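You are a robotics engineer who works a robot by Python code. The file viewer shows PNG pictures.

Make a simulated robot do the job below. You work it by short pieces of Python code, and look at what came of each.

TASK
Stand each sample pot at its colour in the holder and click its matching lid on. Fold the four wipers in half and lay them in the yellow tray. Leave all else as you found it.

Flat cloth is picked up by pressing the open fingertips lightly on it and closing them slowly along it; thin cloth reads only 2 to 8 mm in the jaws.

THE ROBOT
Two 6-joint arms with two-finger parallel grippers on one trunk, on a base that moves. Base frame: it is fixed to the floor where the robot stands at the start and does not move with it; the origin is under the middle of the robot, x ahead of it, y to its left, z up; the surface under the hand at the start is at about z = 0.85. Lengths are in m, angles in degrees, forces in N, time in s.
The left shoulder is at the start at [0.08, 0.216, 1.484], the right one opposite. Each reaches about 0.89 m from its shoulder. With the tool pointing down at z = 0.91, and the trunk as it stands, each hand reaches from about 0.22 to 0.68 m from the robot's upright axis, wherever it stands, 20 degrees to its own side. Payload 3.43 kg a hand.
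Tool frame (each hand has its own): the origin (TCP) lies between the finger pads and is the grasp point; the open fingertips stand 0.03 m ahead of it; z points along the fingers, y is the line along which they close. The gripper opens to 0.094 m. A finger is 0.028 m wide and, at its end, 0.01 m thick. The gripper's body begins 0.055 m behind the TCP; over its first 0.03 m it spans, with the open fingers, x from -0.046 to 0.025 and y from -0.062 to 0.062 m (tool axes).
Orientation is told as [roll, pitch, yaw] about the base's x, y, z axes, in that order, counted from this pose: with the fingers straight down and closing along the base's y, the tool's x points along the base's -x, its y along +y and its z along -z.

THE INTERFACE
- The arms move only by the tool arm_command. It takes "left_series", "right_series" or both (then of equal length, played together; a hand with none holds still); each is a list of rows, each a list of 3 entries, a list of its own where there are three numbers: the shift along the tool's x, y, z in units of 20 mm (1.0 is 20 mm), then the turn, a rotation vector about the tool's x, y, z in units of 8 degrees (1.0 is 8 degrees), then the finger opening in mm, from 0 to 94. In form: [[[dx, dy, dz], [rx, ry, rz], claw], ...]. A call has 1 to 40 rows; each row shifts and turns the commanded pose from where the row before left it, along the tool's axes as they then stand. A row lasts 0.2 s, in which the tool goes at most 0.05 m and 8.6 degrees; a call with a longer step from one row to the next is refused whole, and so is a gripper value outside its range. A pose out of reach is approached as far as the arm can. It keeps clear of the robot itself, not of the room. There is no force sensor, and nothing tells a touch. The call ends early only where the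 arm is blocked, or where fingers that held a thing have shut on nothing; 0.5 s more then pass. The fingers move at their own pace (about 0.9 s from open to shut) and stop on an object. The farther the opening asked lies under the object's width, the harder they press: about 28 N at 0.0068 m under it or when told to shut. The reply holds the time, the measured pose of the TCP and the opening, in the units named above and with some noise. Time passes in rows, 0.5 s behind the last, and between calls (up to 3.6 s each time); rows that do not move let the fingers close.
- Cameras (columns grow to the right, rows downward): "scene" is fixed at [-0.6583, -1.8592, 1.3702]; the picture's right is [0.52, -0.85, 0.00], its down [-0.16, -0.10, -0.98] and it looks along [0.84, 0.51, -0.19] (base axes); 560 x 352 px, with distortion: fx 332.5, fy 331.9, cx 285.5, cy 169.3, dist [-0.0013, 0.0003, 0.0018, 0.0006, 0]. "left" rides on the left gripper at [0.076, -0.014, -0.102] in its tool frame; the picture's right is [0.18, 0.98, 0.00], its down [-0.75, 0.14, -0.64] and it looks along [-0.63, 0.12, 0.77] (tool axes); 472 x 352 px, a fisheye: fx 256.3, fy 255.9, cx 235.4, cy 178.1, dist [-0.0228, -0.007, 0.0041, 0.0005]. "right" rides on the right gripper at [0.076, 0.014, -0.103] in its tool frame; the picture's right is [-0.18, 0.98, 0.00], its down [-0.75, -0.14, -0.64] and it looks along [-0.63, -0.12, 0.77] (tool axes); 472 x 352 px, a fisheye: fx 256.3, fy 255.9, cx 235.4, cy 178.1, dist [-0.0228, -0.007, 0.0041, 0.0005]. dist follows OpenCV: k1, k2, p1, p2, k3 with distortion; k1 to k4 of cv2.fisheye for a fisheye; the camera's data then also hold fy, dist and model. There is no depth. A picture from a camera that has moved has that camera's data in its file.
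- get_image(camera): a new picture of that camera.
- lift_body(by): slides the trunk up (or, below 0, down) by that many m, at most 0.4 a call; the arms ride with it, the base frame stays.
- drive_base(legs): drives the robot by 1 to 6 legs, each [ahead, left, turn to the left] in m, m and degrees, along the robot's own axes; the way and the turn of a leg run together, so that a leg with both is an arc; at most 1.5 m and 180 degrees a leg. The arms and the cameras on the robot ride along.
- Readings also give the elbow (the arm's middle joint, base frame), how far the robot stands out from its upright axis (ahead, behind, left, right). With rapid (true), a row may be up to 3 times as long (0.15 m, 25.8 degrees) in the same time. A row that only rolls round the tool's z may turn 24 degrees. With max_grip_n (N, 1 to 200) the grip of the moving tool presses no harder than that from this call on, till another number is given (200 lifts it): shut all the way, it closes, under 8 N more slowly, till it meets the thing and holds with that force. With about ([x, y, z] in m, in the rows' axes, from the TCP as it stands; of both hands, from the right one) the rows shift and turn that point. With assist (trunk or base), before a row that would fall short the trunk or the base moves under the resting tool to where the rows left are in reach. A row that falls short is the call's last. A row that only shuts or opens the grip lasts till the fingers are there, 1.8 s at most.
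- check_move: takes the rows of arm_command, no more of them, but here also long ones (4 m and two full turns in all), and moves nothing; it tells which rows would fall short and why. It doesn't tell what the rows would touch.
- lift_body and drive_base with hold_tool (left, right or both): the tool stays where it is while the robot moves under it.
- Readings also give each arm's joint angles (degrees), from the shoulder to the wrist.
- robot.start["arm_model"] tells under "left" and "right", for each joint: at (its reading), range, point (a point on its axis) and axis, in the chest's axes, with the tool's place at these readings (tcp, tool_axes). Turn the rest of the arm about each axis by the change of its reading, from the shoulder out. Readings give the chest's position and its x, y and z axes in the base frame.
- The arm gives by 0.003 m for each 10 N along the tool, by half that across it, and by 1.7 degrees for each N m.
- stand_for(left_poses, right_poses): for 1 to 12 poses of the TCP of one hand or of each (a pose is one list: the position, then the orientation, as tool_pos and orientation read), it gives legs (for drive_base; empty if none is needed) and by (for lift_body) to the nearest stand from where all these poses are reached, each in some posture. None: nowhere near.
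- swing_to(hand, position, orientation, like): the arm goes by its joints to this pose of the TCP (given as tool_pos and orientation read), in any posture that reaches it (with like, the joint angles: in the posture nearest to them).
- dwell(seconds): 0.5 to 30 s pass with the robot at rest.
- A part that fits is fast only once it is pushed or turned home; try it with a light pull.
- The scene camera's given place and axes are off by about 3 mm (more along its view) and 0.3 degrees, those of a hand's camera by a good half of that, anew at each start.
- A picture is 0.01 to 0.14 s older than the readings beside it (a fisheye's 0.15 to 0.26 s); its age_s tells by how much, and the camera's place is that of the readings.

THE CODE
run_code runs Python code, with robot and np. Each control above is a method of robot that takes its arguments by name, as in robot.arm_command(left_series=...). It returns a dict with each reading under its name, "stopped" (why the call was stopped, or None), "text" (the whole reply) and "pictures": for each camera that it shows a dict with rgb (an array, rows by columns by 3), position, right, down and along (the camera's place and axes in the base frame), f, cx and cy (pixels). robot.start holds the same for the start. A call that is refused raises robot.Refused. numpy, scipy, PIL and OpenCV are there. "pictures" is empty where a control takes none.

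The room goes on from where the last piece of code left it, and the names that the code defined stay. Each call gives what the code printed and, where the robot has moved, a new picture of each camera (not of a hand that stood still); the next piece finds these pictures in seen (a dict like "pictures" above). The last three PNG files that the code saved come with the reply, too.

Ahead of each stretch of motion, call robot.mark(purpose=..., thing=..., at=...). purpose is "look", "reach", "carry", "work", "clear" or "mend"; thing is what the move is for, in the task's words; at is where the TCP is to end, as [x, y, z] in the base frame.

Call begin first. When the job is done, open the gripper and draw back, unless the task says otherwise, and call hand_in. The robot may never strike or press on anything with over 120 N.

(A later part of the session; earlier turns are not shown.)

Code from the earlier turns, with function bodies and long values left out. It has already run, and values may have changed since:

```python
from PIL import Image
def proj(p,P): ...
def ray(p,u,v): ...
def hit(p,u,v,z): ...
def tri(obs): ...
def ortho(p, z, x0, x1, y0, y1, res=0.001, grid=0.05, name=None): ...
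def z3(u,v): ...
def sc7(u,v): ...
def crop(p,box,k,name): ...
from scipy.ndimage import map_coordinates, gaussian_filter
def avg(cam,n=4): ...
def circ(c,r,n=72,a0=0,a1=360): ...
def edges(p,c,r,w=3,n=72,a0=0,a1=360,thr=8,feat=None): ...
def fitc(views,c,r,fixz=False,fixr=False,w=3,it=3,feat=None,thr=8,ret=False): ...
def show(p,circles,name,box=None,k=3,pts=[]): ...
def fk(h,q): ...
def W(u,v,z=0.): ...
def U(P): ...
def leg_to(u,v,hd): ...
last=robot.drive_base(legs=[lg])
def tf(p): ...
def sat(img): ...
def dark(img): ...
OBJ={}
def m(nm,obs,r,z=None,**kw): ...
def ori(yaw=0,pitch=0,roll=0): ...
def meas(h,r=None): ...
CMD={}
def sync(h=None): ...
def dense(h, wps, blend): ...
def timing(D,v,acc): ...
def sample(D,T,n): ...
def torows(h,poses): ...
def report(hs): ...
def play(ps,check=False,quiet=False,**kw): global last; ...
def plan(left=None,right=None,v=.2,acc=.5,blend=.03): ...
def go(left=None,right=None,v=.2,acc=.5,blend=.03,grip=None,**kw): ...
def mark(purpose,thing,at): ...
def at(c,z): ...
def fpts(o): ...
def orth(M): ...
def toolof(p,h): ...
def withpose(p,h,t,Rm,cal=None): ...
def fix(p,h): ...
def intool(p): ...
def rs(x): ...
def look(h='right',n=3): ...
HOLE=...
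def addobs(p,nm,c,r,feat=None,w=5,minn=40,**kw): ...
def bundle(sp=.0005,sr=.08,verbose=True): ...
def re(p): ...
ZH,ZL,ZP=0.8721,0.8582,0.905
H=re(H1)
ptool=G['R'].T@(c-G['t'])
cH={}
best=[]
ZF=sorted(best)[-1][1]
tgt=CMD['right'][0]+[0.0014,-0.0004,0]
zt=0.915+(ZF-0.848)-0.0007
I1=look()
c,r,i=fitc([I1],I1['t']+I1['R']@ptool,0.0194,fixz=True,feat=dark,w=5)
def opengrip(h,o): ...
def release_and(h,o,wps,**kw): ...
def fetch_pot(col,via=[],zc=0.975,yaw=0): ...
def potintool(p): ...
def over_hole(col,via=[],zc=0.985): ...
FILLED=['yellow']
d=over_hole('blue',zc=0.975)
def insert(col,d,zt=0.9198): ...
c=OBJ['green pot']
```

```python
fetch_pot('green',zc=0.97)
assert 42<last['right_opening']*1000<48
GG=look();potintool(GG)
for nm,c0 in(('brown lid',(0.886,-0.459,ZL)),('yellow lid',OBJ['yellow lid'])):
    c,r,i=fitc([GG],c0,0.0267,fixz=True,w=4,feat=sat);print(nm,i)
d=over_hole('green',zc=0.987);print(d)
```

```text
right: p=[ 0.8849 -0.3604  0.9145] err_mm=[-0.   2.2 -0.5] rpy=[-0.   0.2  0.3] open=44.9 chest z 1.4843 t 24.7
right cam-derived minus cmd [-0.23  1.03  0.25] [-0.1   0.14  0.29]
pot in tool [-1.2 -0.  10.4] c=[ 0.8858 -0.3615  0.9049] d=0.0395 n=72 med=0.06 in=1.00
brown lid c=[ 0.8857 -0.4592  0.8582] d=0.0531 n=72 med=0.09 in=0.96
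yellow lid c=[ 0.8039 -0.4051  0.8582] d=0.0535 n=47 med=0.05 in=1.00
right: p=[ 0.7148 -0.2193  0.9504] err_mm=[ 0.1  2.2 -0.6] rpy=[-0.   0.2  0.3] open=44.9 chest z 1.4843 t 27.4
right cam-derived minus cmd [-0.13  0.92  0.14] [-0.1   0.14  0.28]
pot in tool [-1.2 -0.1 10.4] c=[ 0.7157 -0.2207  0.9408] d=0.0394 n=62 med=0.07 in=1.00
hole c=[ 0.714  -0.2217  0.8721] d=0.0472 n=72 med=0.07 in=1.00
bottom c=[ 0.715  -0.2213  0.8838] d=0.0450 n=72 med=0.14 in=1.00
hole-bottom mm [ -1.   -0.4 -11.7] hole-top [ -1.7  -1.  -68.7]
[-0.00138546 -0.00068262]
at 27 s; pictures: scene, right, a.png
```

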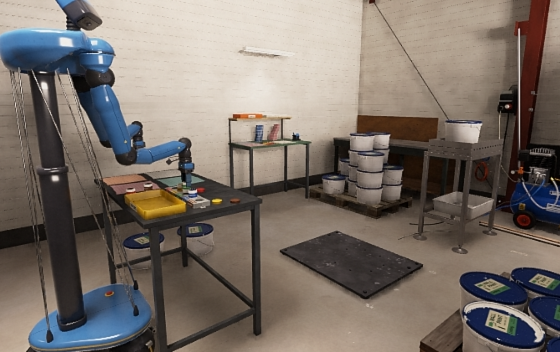

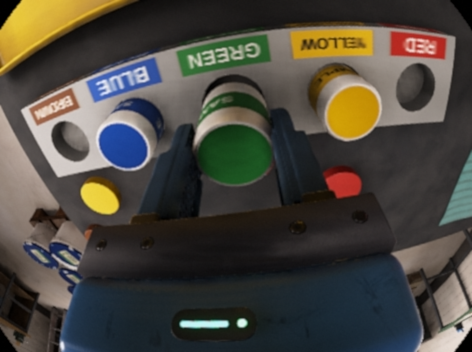

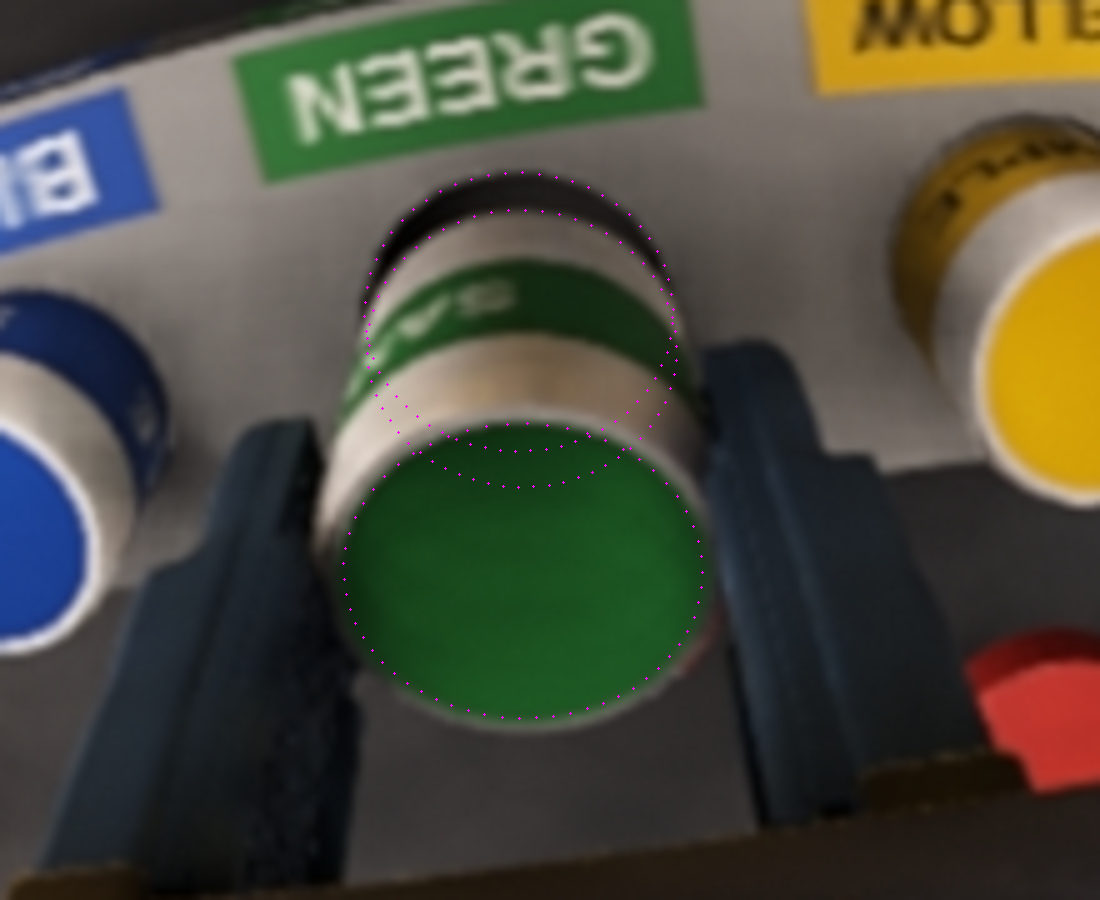

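```python
insert('green',(-0.0009,-0.0005),0.920)
def hover_pot(col,zc=0.975,yaw=0):
    c=OBJ[col+' pot'];p=CMD['right'][0]
    mark('clear','sample pot in the holder',at(p,0.955))
    play({'right':opengrip('right',62)},quiet=True)
    mark('reach',col+' sample pot',at(c,0.915))
    go(right=[(at(p,zc),),(at(c,zc),ori(yaw)),(at(c,0.955),)],v=.2,blend=.025)
    A=look();c,r,i=fitc([A],at(c,ZP),0.0194,fixz=True,feat=dark,w=7);print(i);OBJ[col+' pot']=c
    show(A,[(c,r)],'a.png',k=2);return A
AB=hover_pot('brown')
```

```text
right: p=[ 0.7139 -0.22    0.9204] err_mm=[0.1 2.  0.4] rpy=[-0.   0.2  0.3] open=44.9 chest z 1.4843 t 28.5
right cam-derived minus cmd [-0.18  0.91  1.05] [-0.08  0.13  0.29]
pot in tool [-1.2 -0.1 10.4] c=[ 0.7148 -0.2212  0.9107] d=0.0394 n=65 med=0.08 in=1.00
right: p=[0.5778 0.0189 0.9549] err_mm=[-1.1  2.  -0.1] rpy=[-0.   0.2  0.2] open=62.0 chest z 1.4843 t 32.0
right cam-derived minus cmd [-1.45  0.82  0.68] [-0.12  0.11  0.27]
c=[0.5784 0.0197 0.905 ] d=0.0391 n=72 med=0.08 in=1.00
at 32 s; pictures: scene, right, a.png
```

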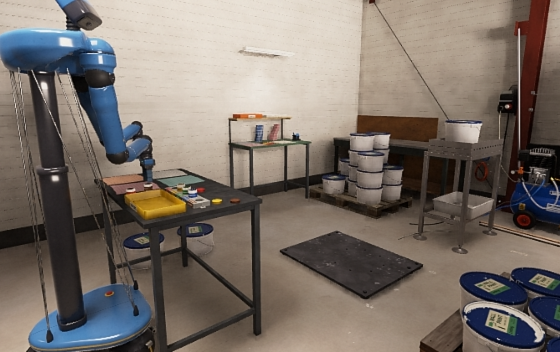

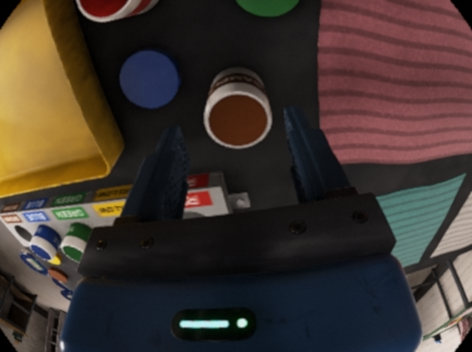

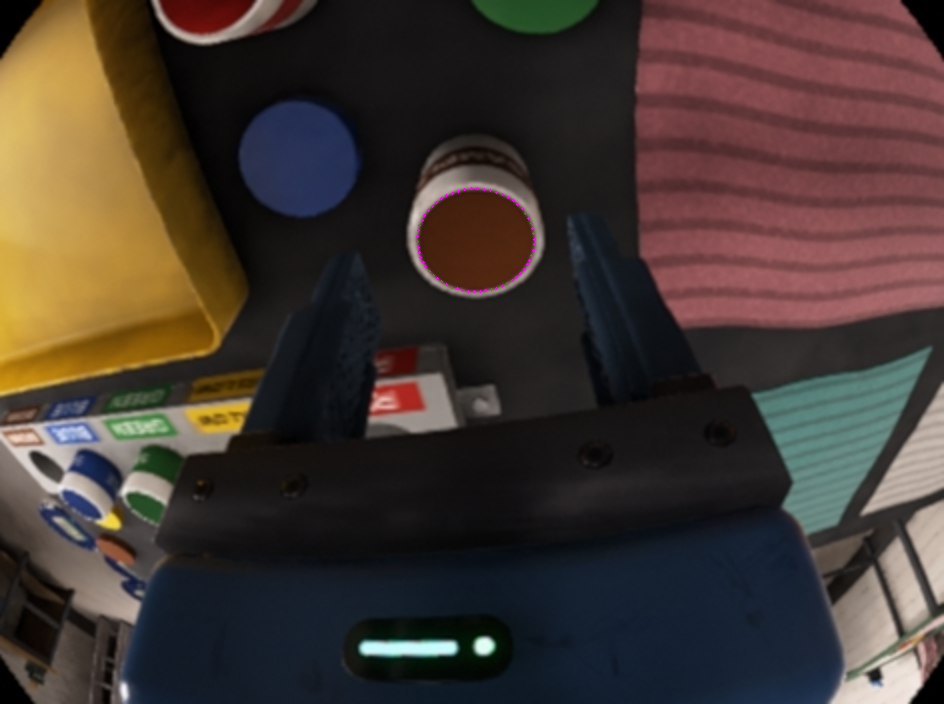

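```python
for nm,z,r0,ft in(('blue lid',ZL,.0267,sat),('green lid',ZL,.0267,sat),('red pot',ZP,.0194,dark)):
    c,r,i=fitc([AB],at(OBJ[nm],z),r0,fixz=True,fixr=nm!='blue lid',w=6,feat=ft);print(nm,i,np.round(OBJ[nm],4));OBJ[nm]=c
def grab_pot(col,A):
    c=OBJ[col+' pot'];tgt=CMD['right'][0]+(c-A['t'])
    mark('reach',col+' sample pot',at(c,0.915))
    go(right=[(at(tgt,0.945),),(at(tgt,0.915),)],v=.1,blend=.005,grip=0)
    assert 42<last['right_opening']*1000<48
grab_pot('brown',AB)
GB=look();potintool(GB)
d=over_hole('brown',zc=0.997);print(d)
```

```text
blue lid c=[ 0.5475 -0.0505  0.8582] d=0.0534 n=72 med=0.12 in=0.96 [ 0.5481 -0.0524  0.86  ]
green lid c=[0.4897 0.0573 0.8582] d=0.0534 n=22 med=0.09 in=1.00 [0.4896 0.0565 0.86  ]
red pot c=[ 0.4668 -0.0412  0.905 ] d=0.0388 n=25 med=0.04 in=1.00 [ 0.467  -0.0434  0.906 ]
right: p=[0.5795 0.0204 0.9151] err_mm=[-0.3  1.6  0.1] rpy=[-0.1  0.2  0.3] open=44.9 chest z 1.4843 t 34.3
right cam-derived minus cmd [-0.64  0.32  0.83] [-0.15  0.16  0.3 ]
pot in tool [-0.  -0.  10.4] c=[0.5792 0.0191 0.9054] d=0.0395 n=72 med=0.08 in=1.00
right: p=[ 0.7132 -0.3839  0.9504] err_mm=[-0.7  1.3 -0.6] rpy=[-0.1  0.2  0.3] open=44.9 chest z 1.4843 t 38.2
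right cam-derived minus cmd [-1.01  0.25  0.1 ] [-0.14  0.18  0.32]
pot in tool [-0.1 -0.1 10.4] c=[ 0.713  -0.3851  0.9407] d=0.0393 n=72 med=0.06 in=1.00
hole c=[ 0.7132 -0.3855  0.8721] d=0.0472 n=72 med=0.06 in=0.99
bottom c=[ 0.7123 -0.3854  0.8837] d=0.0450 n=72 med=0.08 in=1.00
hole-bottom mm [  0.9  -0.1 -11.6] hole-top [  0.2  -0.4 -68.6]
[ 0.00056292 -0.00026497]
at 38 s; pictures: scene, right, a.png
```

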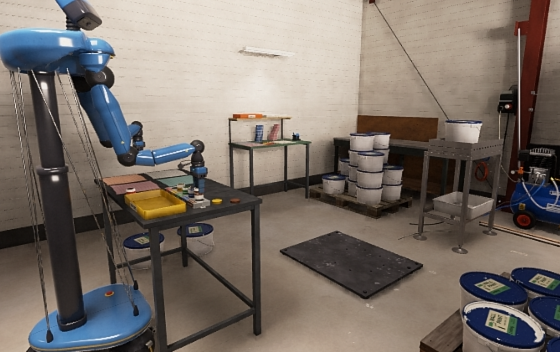

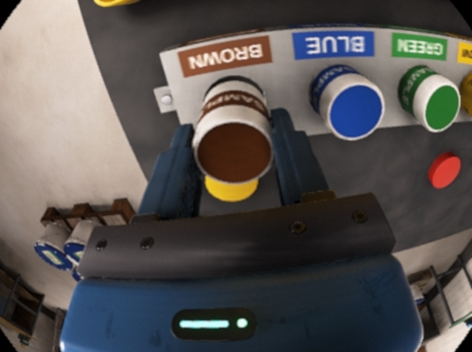

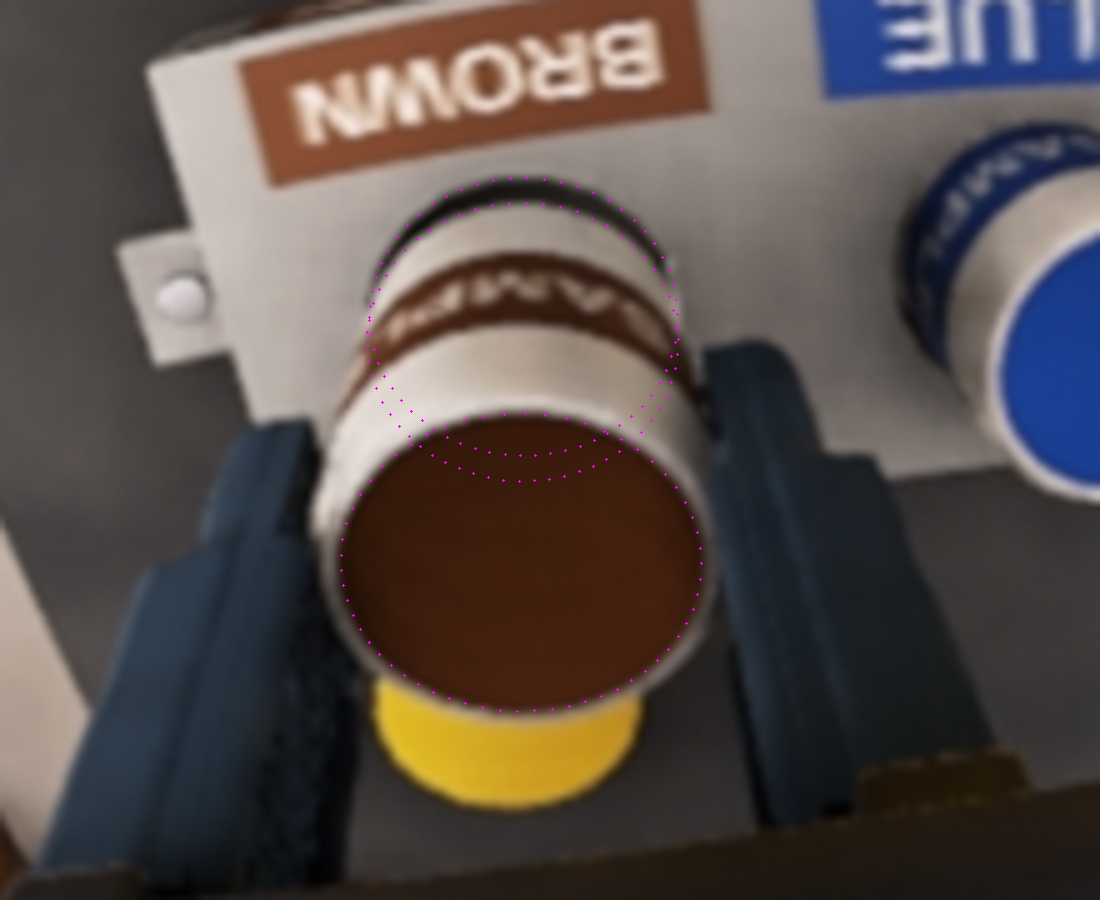

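```python
insert('brown',(0.0007,-0.0002),0.9205)
c=OBJ['red pot']+[0.0005,-0.0005,0];OBJ['red pot']=c
r=go(right=[(at(CMD['right'][0],0.975),),(at(c,0.975),),(at(c,0.915),)],check=True)
assert 'every row is in reach' in r['text']
fetch_pot('red',zc=0.975)
assert 42<last['right_opening']*1000<48
GR=look();potintool(GR)
for nm,z,r0,ft in(('blue lid',ZL,.0267,sat),('green lid',ZL,.0267,sat)):
    try: c,r,i=fitc([GR],at(OBJ[nm],z),r0,fixz=True,w=4,feat=ft);print(nm,i,np.round(OBJ[nm],4))
    except Exception as e: print(e)
d=over_hole('red',zc=0.975);print(d)
```

```text
right: p=[ 0.714  -0.3834  0.9206] err_mm=[-0.6  2.   0.1] rpy=[-0.1  0.2  0.3] open=44.9 chest z 1.4843 t 39.4
right cam-derived minus cmd [-0.93  0.95  0.94] [-0.18  0.15  0.3 ]
pot in tool [-0.1 -0.1 10.4] c=[ 0.7138 -0.3846  0.9111] d=0.0393 n=72 med=0.07 in=1.00
15 rows: every row is in reach
right: p=[ 0.4663 -0.0406  0.9148] err_mm=[-0.9  1.1 -0.2] rpy=[0.  0.  0.2] open=44.9 chest z 1.4843 t 45.2
right cam-derived minus cmd [-1.24  0.03  0.53] [-0.03 -0.09  0.27]
pot in tool [-1.3  0.  10.4] c=[ 0.4674 -0.0417  0.9051] d=0.0393 n=72 med=0.06 in=0.99
blue lid c=[ 0.5486 -0.0505  0.8582] d=0.0532 n=34 med=0.17 in=0.88 [ 0.5475 -0.0505  0.8582]
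green lid c=[0.4904 0.0577 0.8582] d=0.0533 n=50 med=0.07 in=0.94 [0.4897 0.0573 0.8582]
right: p=[ 0.7145 -0.0581  0.9509] err_mm=[-0.8  0.9 -0.1] rpy=[0.1 0.  0.2] open=44.9 chest z 1.4843 t 47.9
right cam-derived minus cmd [-1.13 -0.2   0.62] [-0.01 -0.09  0.28]
pot in tool [-1.3  0.  10.4] c=[ 0.7155 -0.0592  0.9412] d=0.0393 n=72 med=0.08 in=0.97
hole c=[ 0.7136 -0.0578  0.8721] d=0.0472 n=72 med=0.08 in=1.00
bottom c=[ 0.7151 -0.0595  0.8842] d=0.0450 n=72 med=0.09 in=1.00
hole-bottom mm [ -1.4   1.7 -12.1] hole-top [ -1.9   1.4 -69.1]
[-0.00167127  0.00154415]
at 48 s; pictures: scene, right, a.png
```

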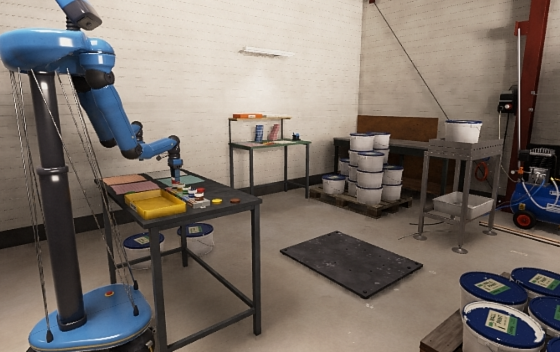

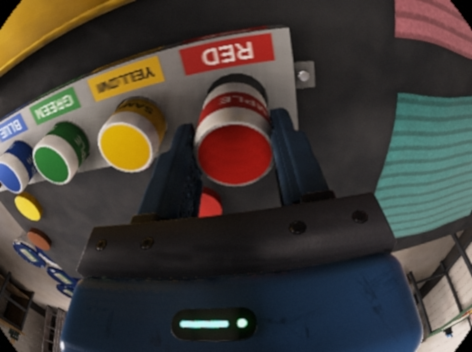

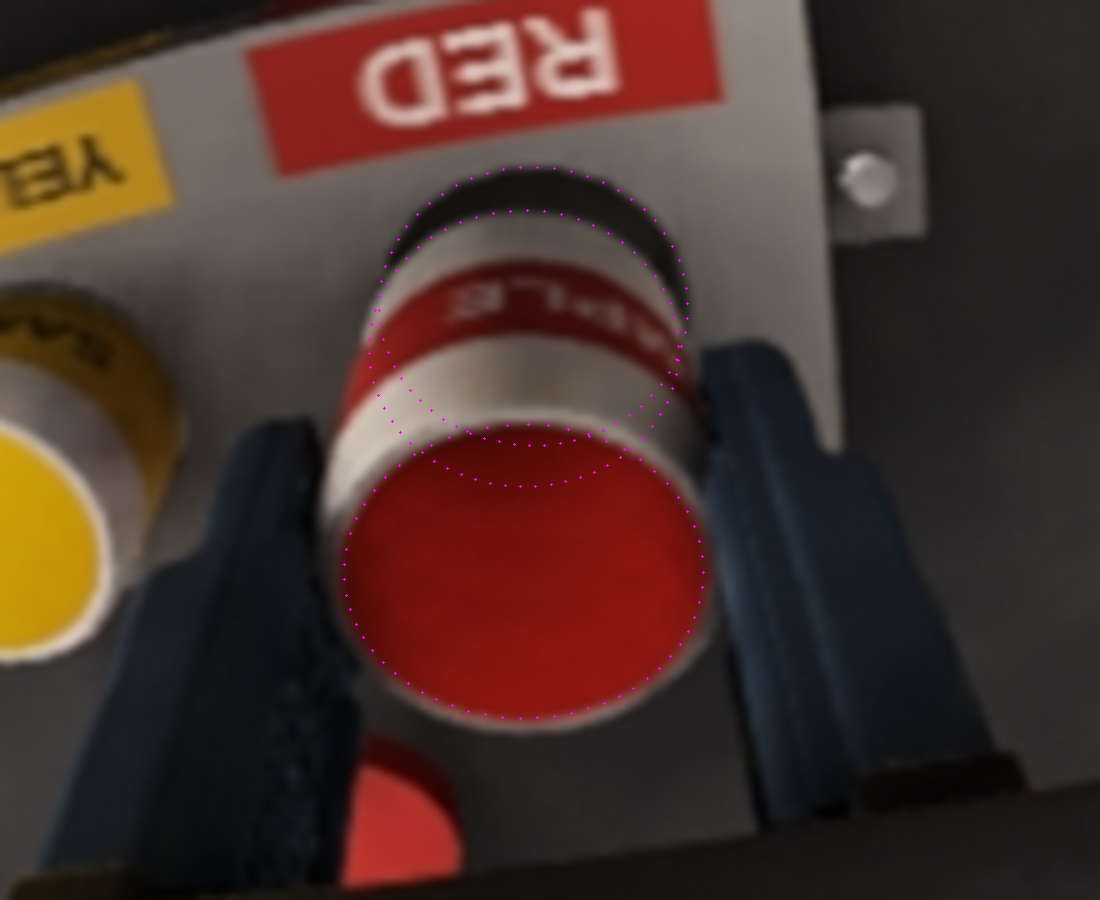

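```python
insert('red',(-0.0015,0.0016),0.920)
POT={}
def hover_lid(col,o=64,zc=0.972,yaw=0,zh=0.92,via=[],op=72):
    c=OBJ[col+' lid'];p=CMD['right'][0]
    mark('clear','sample pot in the holder',at(p,zc))
    play({'right':opengrip('right',o)},quiet=True)
    mark('reach',col+' lid',at(c,0.88))
    go(right=[(at(p,zc),)]+via+[(at(c,zc),ori(yaw),op),(at(c,zh),)],v=.2,blend=.025)
    A=look();c,r,i=fitc([A],at(c,ZL),0.0267,fixz=True,w=5,feat=sat);print(i)
    c,r,i=fitc([A],at(c,ZL),0.0267,fixz=True,w=2.5);print(i);OBJ[col+' lid']=c
    show(A,[(c,r),(at(c,0.848),r)],'a.png',(130,40,350,220),5);return A
AL=hover_lid('red',o=62)
```

```text
right: p=[ 0.7137 -0.056   0.9207] err_mm=[-0.1  1.4  0.7] rpy=[0.  0.  0.2] open=44.9 chest z 1.4843 t 48.9
right cam-derived minus cmd [-0.48  0.14  1.62] [-0.04 -0.08  0.24]
pot in tool [-1.3  0.  10.4] c=[ 0.7147 -0.0573  0.9112] d=0.0393 n=72 med=0.08 in=0.97
right: p=[ 0.8388 -0.1236  0.9203] err_mm=[-0.7  1.   0.3] rpy=[0.2 0.1 0.3] open=72.9 chest z 1.4843 t 51.8
right cam-derived minus cmd [-1.03 -0.09  1.11] [0.13 0.05 0.31]
c=[ 0.8395 -0.1239  0.8582] d=0.0532 n=68 med=0.09 in=0.96
c=[ 0.8395 -0.124   0.8582] d=0.0531 n=70 med=0.08 in=0.96
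at 52 s; pictures: scene, right, a.png
```

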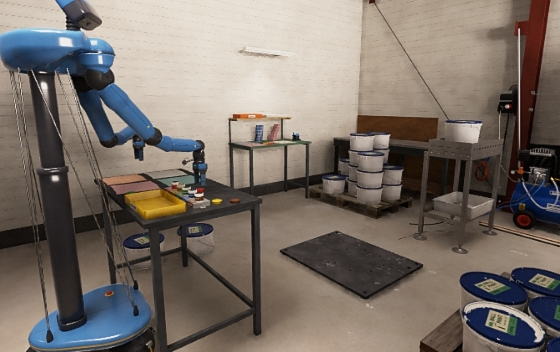

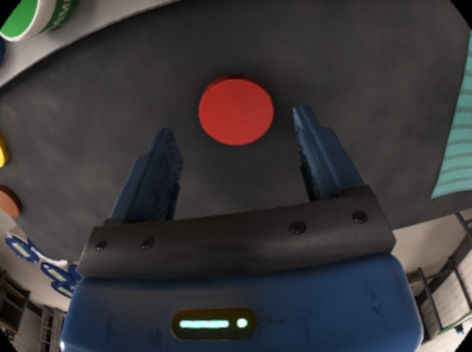

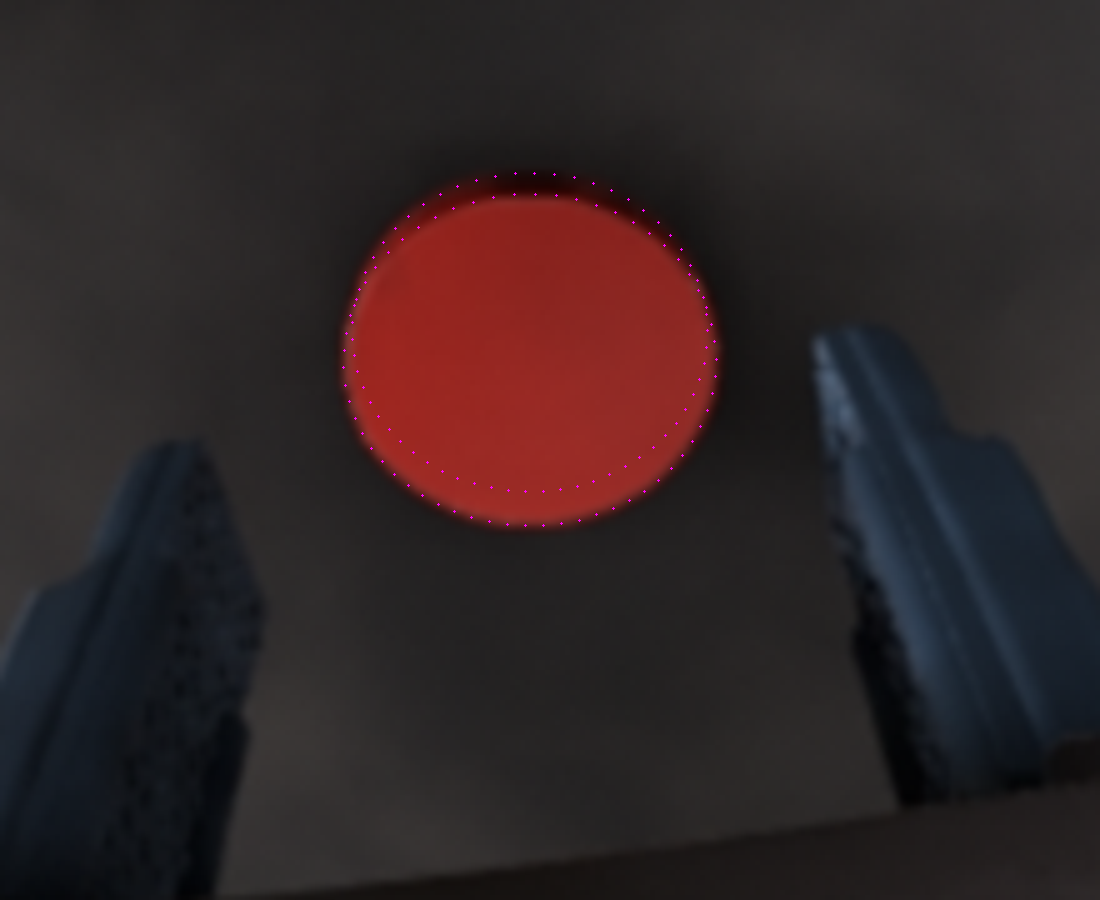

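```python
def grab_lid(col,A,zg=0.8795):
    c=OBJ[col+' lid'];off=CMD['right'][0]-A['t'];tgt=at(c,zg)+off
    mark('reach',col+' lid',at(c,zg))
    go(right=[(tgt+[0,0,.025],),(tgt,)],v=.08,blend=.005,grip=0)
    G=look();c,r,i=fitc([G],at(c,ZL),0.0267,fixz=True,w=4);lt=G['R'].T@(c-G['t']);print('lid in tool',np.round(lt*1000,1),i)
    show(G,[(c,r),(at(c,0.848),r)],'a.png',(130,40,350,220),5)
    return G,lt
GL,lt=grab_lid('red',AL)
```

```text
right: p=[ 0.8403 -0.1222  0.8797] err_mm=[-0.3  1.7  1.3] rpy=[0.  0.  0.1] open=52.1 chest z 1.4843 t 54.4
right cam-derived minus cmd [-0.59  0.66  2.09] [-0.09 -0.05  0.14]
lid in tool [-0.3 -0.3 22.3] c=[ 0.8403 -0.1236  0.8582] d=0.0532 n=70 med=0.18 in=0.89
at 54 s; pictures: scene, right, a.png
```

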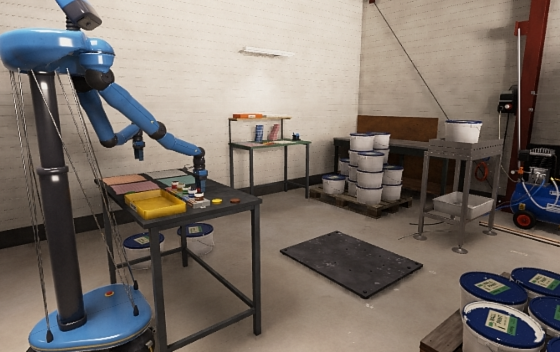

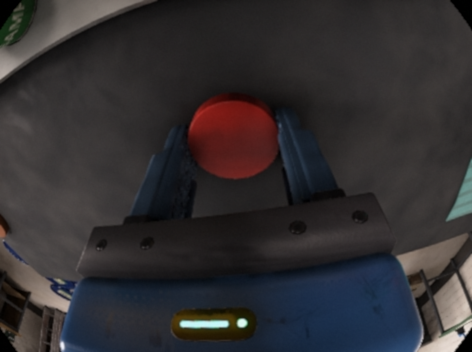

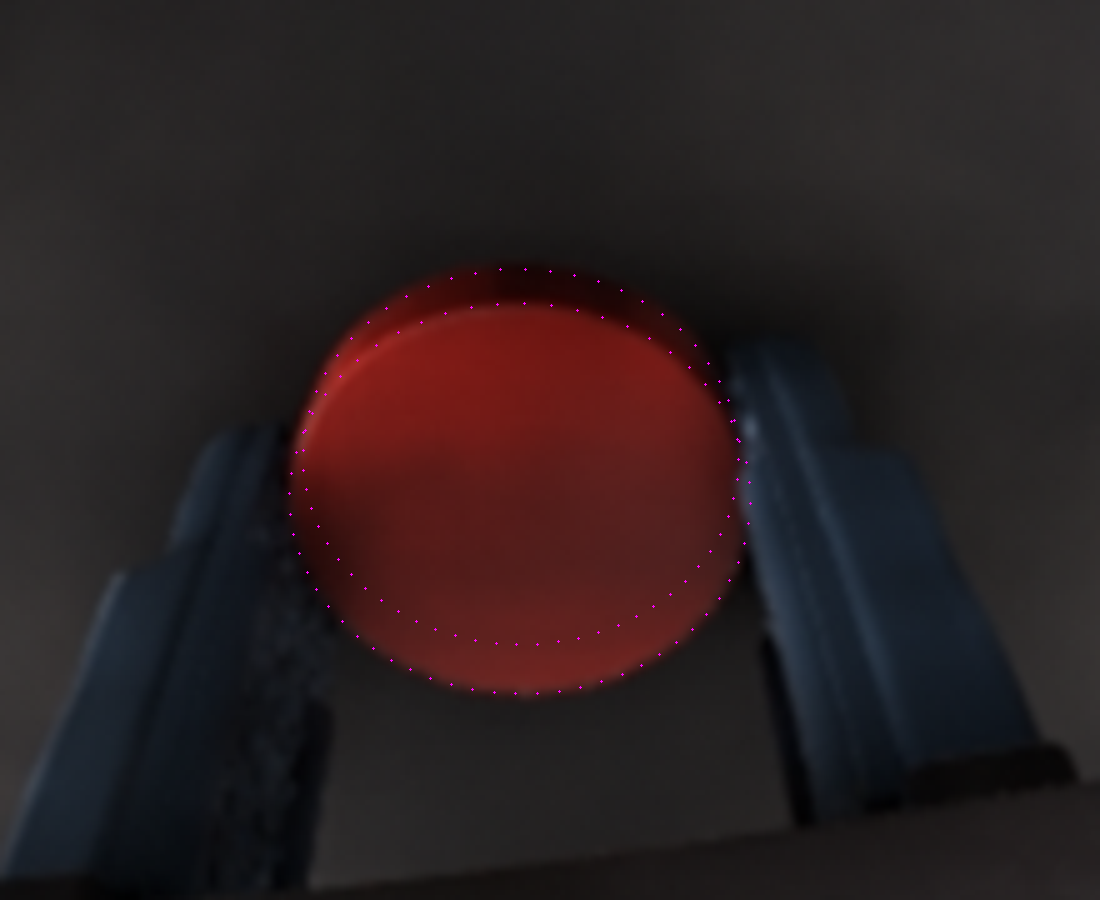

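```python
ZS=0.911
POT={'red':np.array([0.7142,-0.0574]),'yellow':np.array([0.7150,-0.1397]),'green':np.array([0.7143,-0.2213]),'blue':np.array([0.7138,-0.303]),'brown':np.array([0.7136,-0.385])}
LIDDED=[]
def over_pot(col,lt,zc=0.985,via=[],zh=0.972,yaw=0):
    h=POT[col];p=CMD['right'][0]
    mark('carry',col+' lid',at(h,0.94))
    go(right=[(at(p,zc-.01),)]+via+[(at(h,zc)+[0.0008,-0.0003,0],ori(yaw)),(at(h,zh)+[0.0008,-0.0003,0],)],v=.18,blend=.025)
    H=look()
    cl,rl,i=fitc([H],H['t']+H['R']@lt,0.0267,fixz=True,w=3);print('lid',i,np.round(H['R'].T@(cl-H['t'])*1000,1))
    cs=[(cl,rl)]
    try:
        cp,rp,i=fitc([(H,140+yaw,220+yaw)],at(h,ZS),0.0196,fixz=True,fixr=True,w=3,feat=dark);print('paint',i);cs.append((cp,rp))
    except Exception as e: print(e);cp=at(h,ZS)
    for k in POT:
        if k not in LIDDED and k!=col and abs(POT[k][1]-h[1])<.1:
            c2,r2,i=fitc([H],at(POT[k],ZS),0.0194,fixz=True,w=4,feat=dark);print(k,'pot dev',np.round((c2[:2]-POT[k])*1000,1),i);cs.append((c2,r2))
    print('paint-lid',np.round((cp-cl)*1000,1),'stored-lid',np.round((h-cl[:2])*1000,1))
    show(H,cs+[(at(cp,ZH),.0236)],'a.png',(110,30,390,210),5)
    return H,cl,cp
HL,cl,cp=over_pot('red',lt)
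```

```text
right: p=[ 0.7142 -0.0562  0.9713] err_mm=[-0.8  1.5 -0.7] rpy=[0.  0.1 0.1] open=52.1 chest z 1.4843 t 56.7
right cam-derived minus cmd [-1.13  0.42  0.14] [-0.1  -0.01  0.16]
lid c=[ 0.7144 -0.0576  0.9499] d=0.0528 n=66 med=0.15 in=0.88 [-0.5 -0.2 22.3]
paint c=[ 0.7138 -0.0575  0.911 ] d=0.0392 n=72 med=0.11 in=0.90
yellow pot dev [-0.   1.4] c=[ 0.715  -0.1383  0.911 ] d=0.0381 n=72 med=0.08 in=1.00
paint-lid [ -0.6   0.  -38.9] stored-lid [-0.2  0.2]
at 57 s; pictures: scene, right, a.png
```

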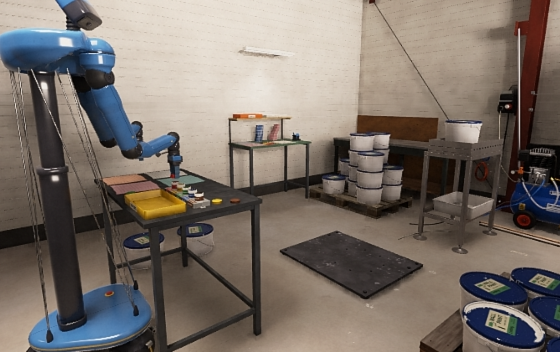

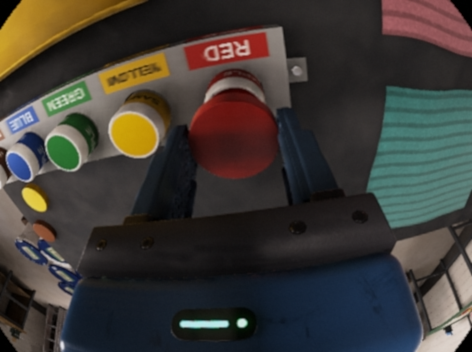

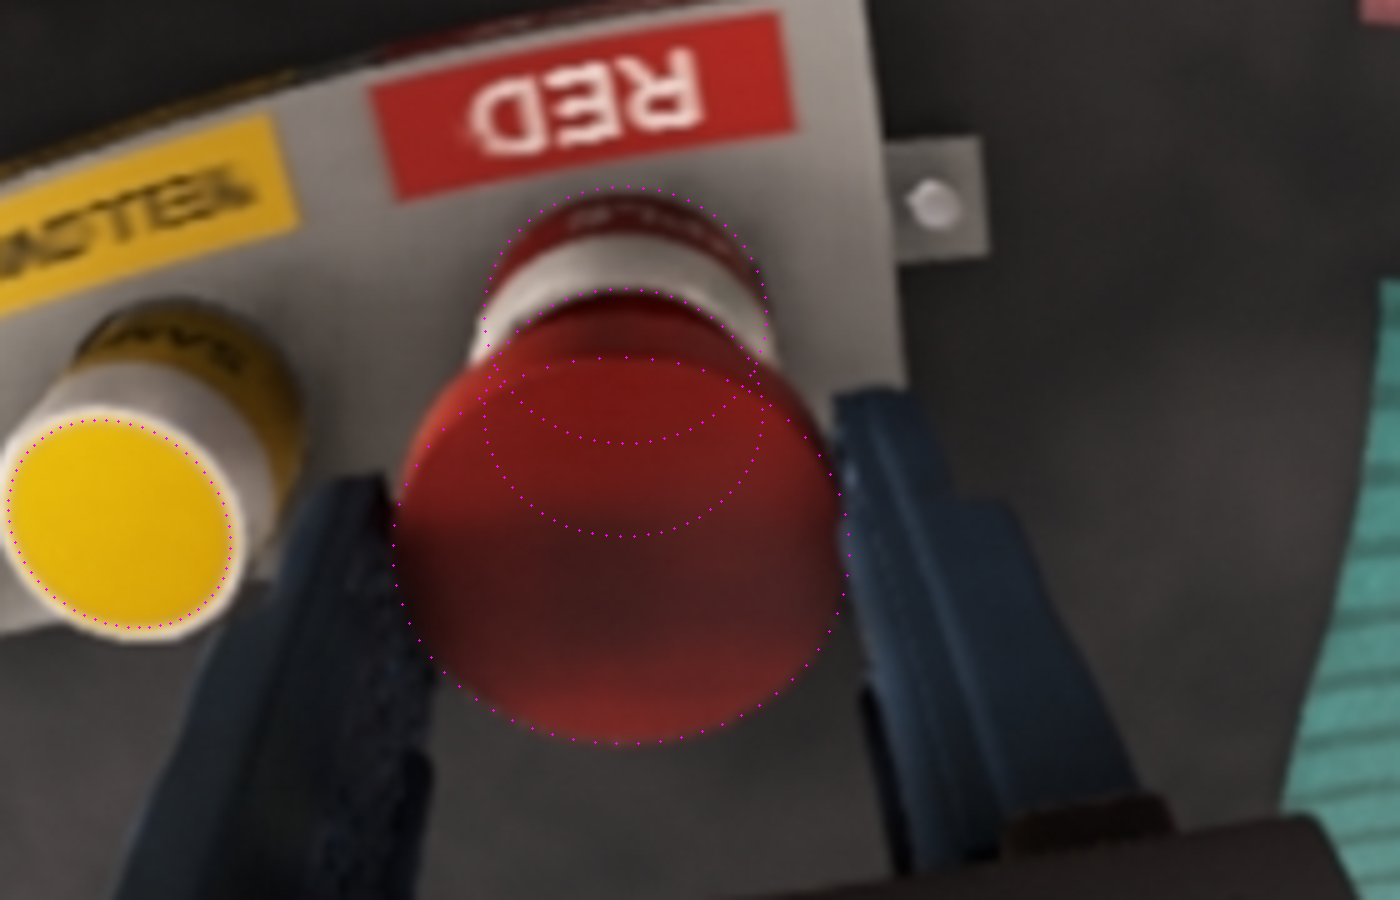

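```python
def lidstate(lt):
    p=look();
    c,r,i=fitc([p],p['t']+p['R']@lt,0.0266,fixz=True,w=5)
    print('   cmd z %.4f tool z %.4f'%(CMD['right'][0][2],p['t'][2]),'lid in tool',np.round(p['R'].T@(c-p['t'])*1000,1),i)
    return p
tgt=CMD['right'][0]+[-0.0005,0,0]
mark('work','red lid',at(tgt,0.936))
go(right=[(at(tgt,0.96),),(at(tgt,0.936),)],v=.05,blend=.003);P1=lidstate(lt)
go(right=[(at(tgt,0.931),)],v=.025);P2=lidstate(lt)
show(P1,[],'a.png',(130,40,350,220),5);show(P2,[],'b.png',(130,40,350,220),5)
```

```text
right: p=[ 0.7145 -0.0564  0.9358] err_mm=[ 0.   1.3 -0.2] rpy=[0.  0.  0.1] open=52.1 chest z 1.4843 t 58.1
right cam-derived minus cmd [-0.3   0.22  0.67] [-0.09 -0.04  0.15]
   cmd z 0.9360 tool z 0.9367 lid in tool [-0.5 -0.4 22.3] c=[ 0.7147 -0.0579  0.9144] d=0.0530 n=68 med=0.16 in=0.81
right: p=[ 0.7144 -0.0563  0.9353] err_mm=[-0.1  1.4  4.3] rpy=[-0.2  0.   0.1] open=52.1 chest z 1.4845 t 58.7
right cam-derived minus cmd [-0.51  0.28  5.13] [-0.25 -0.05  0.15]
   cmd z 0.9310 tool z 0.9361 lid in tool [-0.5 -0.3 22.3] c=[ 0.7145 -0.0579  0.9138] d=0.0530 n=65 med=0.15 in=0.85
at 59 s; pictures: scene, right, a.png, b.png
```

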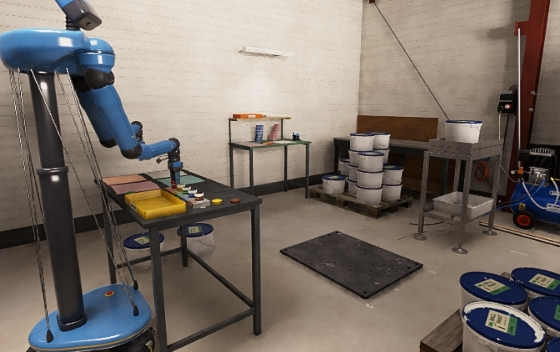

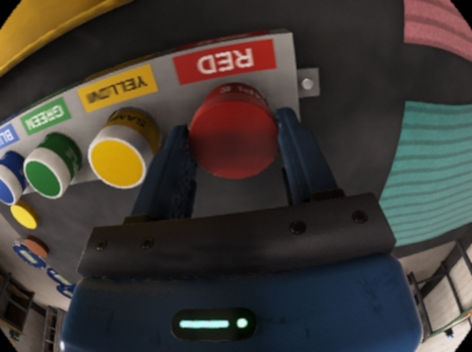

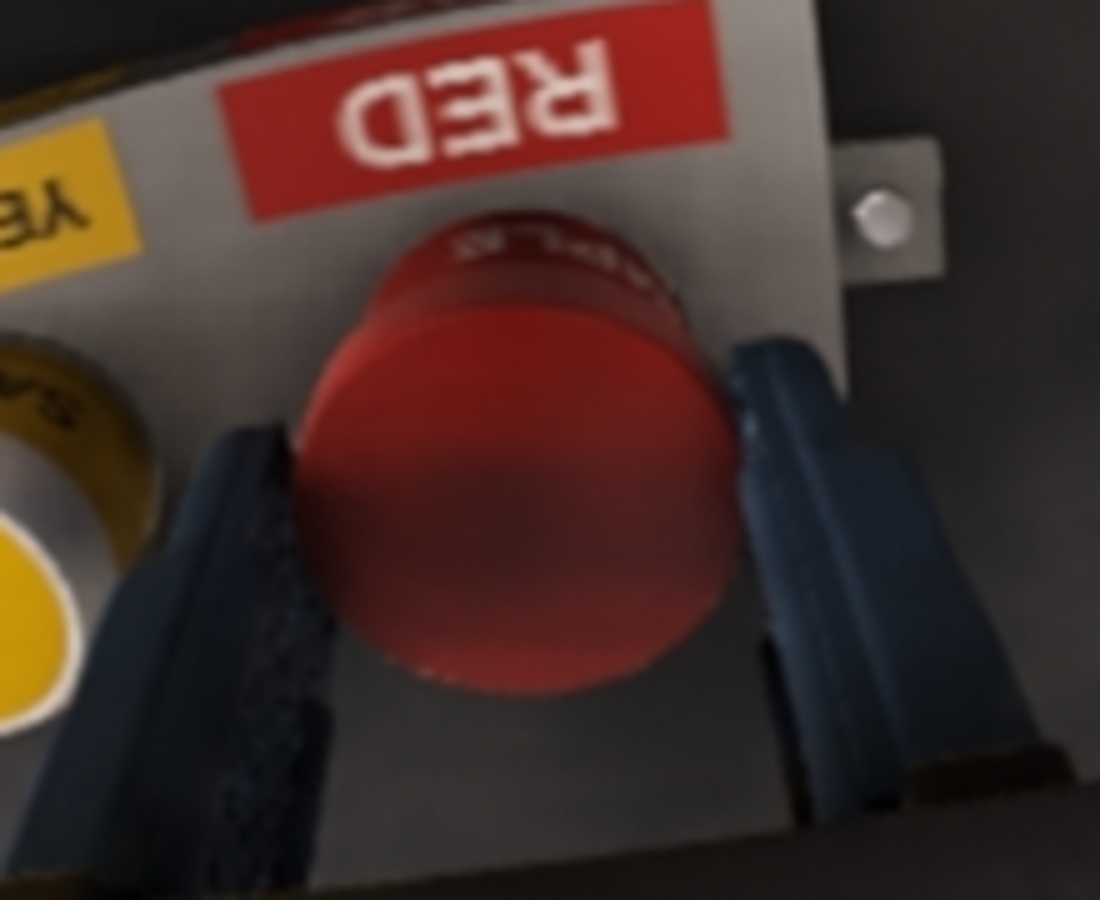

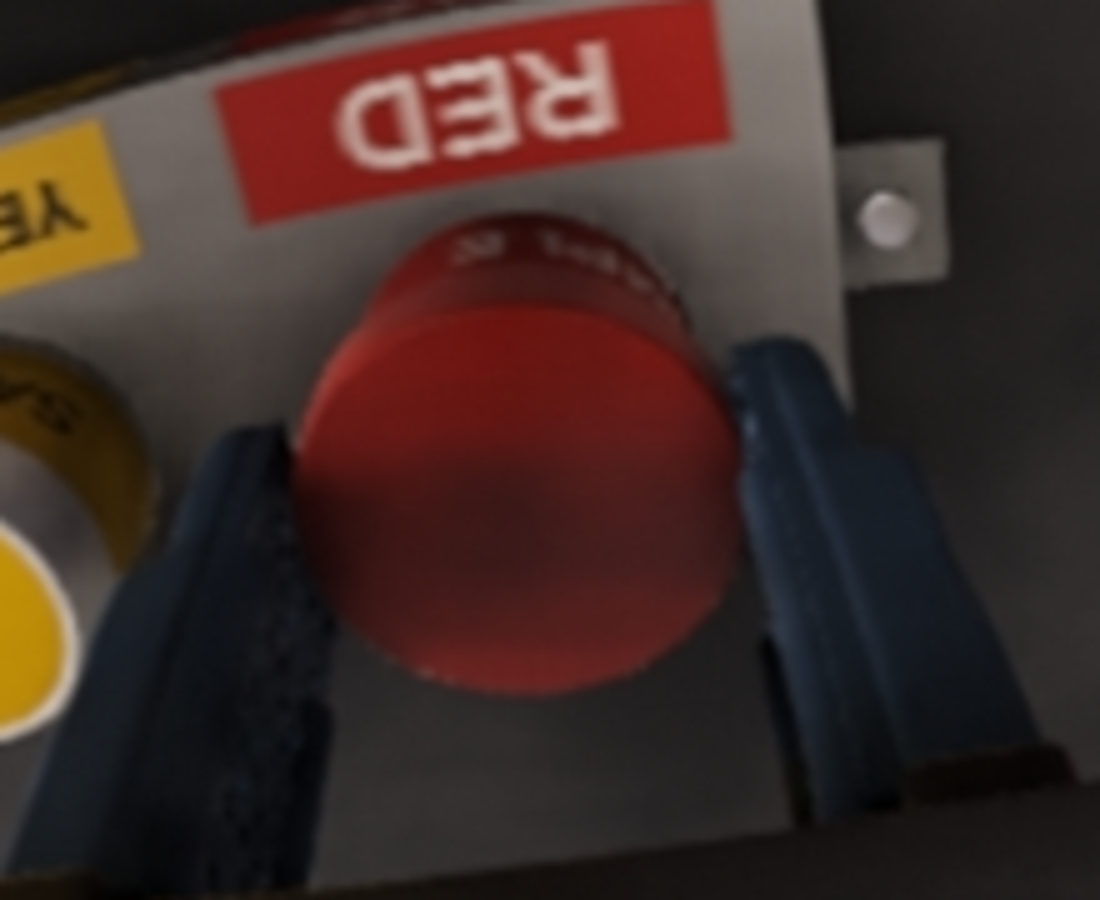

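```python
go(right=[(at(tgt,0.925),)],v=.025);P3=lidstate(lt)
mark('work','red lid',at(tgt,0.942))
go(right=[(at(tgt,0.9425),)],v=.04);P4=lidstate(lt)
def side(ps,name,box=(170,60,300,190),k=6):
    ims=[]
    for p in ps:
        q=dict(p);q['rgb']=(255*(p['rgb']/255.)**.7).astype(np.uint8);ims.append(np.array(show(q,[],None,box,k)))
    Image.fromarray(np.concatenate(ims,1)).save(name)
side([P3,P4],'a.png')
```

```text
right: p=[ 0.7146 -0.0564  0.9338] err_mm=[0.1 1.3 8.8] rpy=[-0.  -0.3  0.1] open=52.1 chest z 1.4844 t 59.3
right cam-derived minus cmd [-0.12  0.22  9.54] [-0.07 -0.32  0.13]
   cmd z 0.9250 tool z 0.9345 lid in tool [-0.6 -0.3 22.3] c=[ 0.7151 -0.0578  0.9123] d=0.0530 n=68 med=0.19 in=0.85
right: p=[ 0.714  -0.0565  0.9423] err_mm=[-0.5  1.2 -0.2] rpy=[-0.  -0.3  0.1] open=52.1 chest z 1.4842 t 60.3
right cam-derived minus cmd [-0.82 -0.01  0.58] [-0.07 -0.34  0.16]
   cmd z 0.9425 tool z 0.9431 lid in tool [-0.7 -0.6 22.3] c=[ 0.7145 -0.0583  0.9208] d=0.0534 n=67 med=0.14 in=0.78
at 60 s; pictures: scene, right, a.png
```

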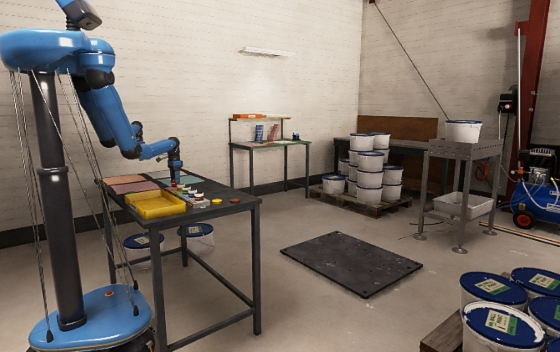

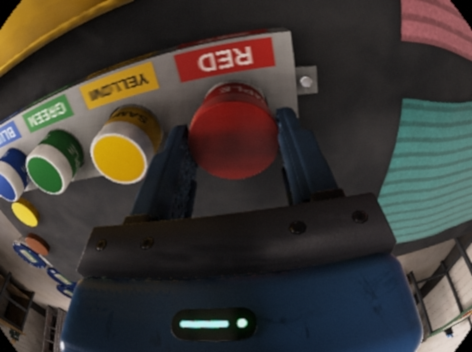

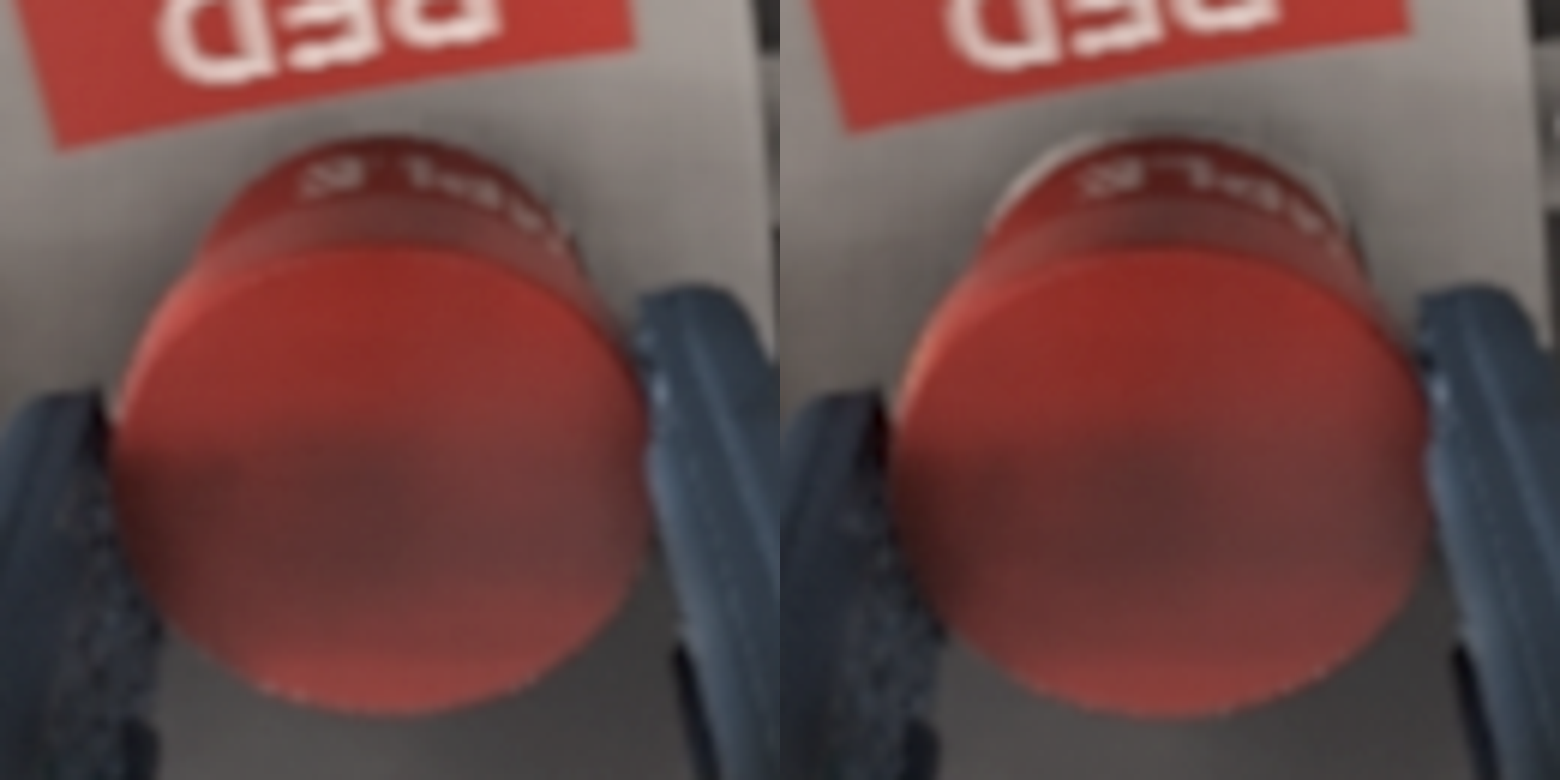

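```python
mark('carry','red sample pot',at(tgt,0.9345))
go(right=[(at(tgt,0.9338),)],v=.04)
LIDDED.append('red')
OBJ['blue lid']=np.array([0.5482,-0.0505,ZL]);OBJ['green lid']=np.array([0.4902,0.0575,ZL])
def hover_lid(col,o=66,zc=0.98,yaw=0,zh=0.93,via=[],op=68):
    c=OBJ[col+' lid'];p=CMD['right'][0]
    mark('clear','sample pot in the holder',at(p,zc))
    play({'right':opengrip('right',o)},quiet=True)
    mark('reach',col+' lid',at(c,0.88))
    go(right=[(at(p,zc),)]+via+[(at(c,zc-.01),ori(yaw),op),(at(c,zh),)],v=.2,blend=.025)
    A=look();c,r,i=fitc([A],at(c,ZL),0.0267,fixz=True,w=5,feat=sat);print(i)
    c,r,i=fitc([A],at(c,ZL),0.0267,fixz=True,w=2.5);print(i);OBJ[col+' lid']=c
    show(A,[(c,r),(at(c,0.848),r)],'a.png',(130,40,350,220),5);return A
AL=hover_lid('blue',yaw=55)
```

```text
right: p=[ 0.7144 -0.0564  0.9339] err_mm=[-0.1  1.3  0.1] rpy=[-0.1 -0.1  0.2] open=52.1 chest z 1.4843 t 61.1
right: p=[ 0.5479 -0.0497  0.9302] err_mm=[-0.3  0.8  0.2] rpy=[ 0.   0.  55.2] open=66.0 chest z 1.4843 t 64.6
right cam-derived minus cmd [-0.65 -0.3   1.06] [-0.000e+00  3.000e-02  5.519e+01]
c=[ 0.5485 -0.0496  0.8582] d=0.0528 n=72 med=0.11 in=0.96
c=[ 0.5486 -0.0495  0.8582] d=0.0526 n=72 med=0.11 in=0.93
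at 65 s; pictures: scene, right, a.png
```

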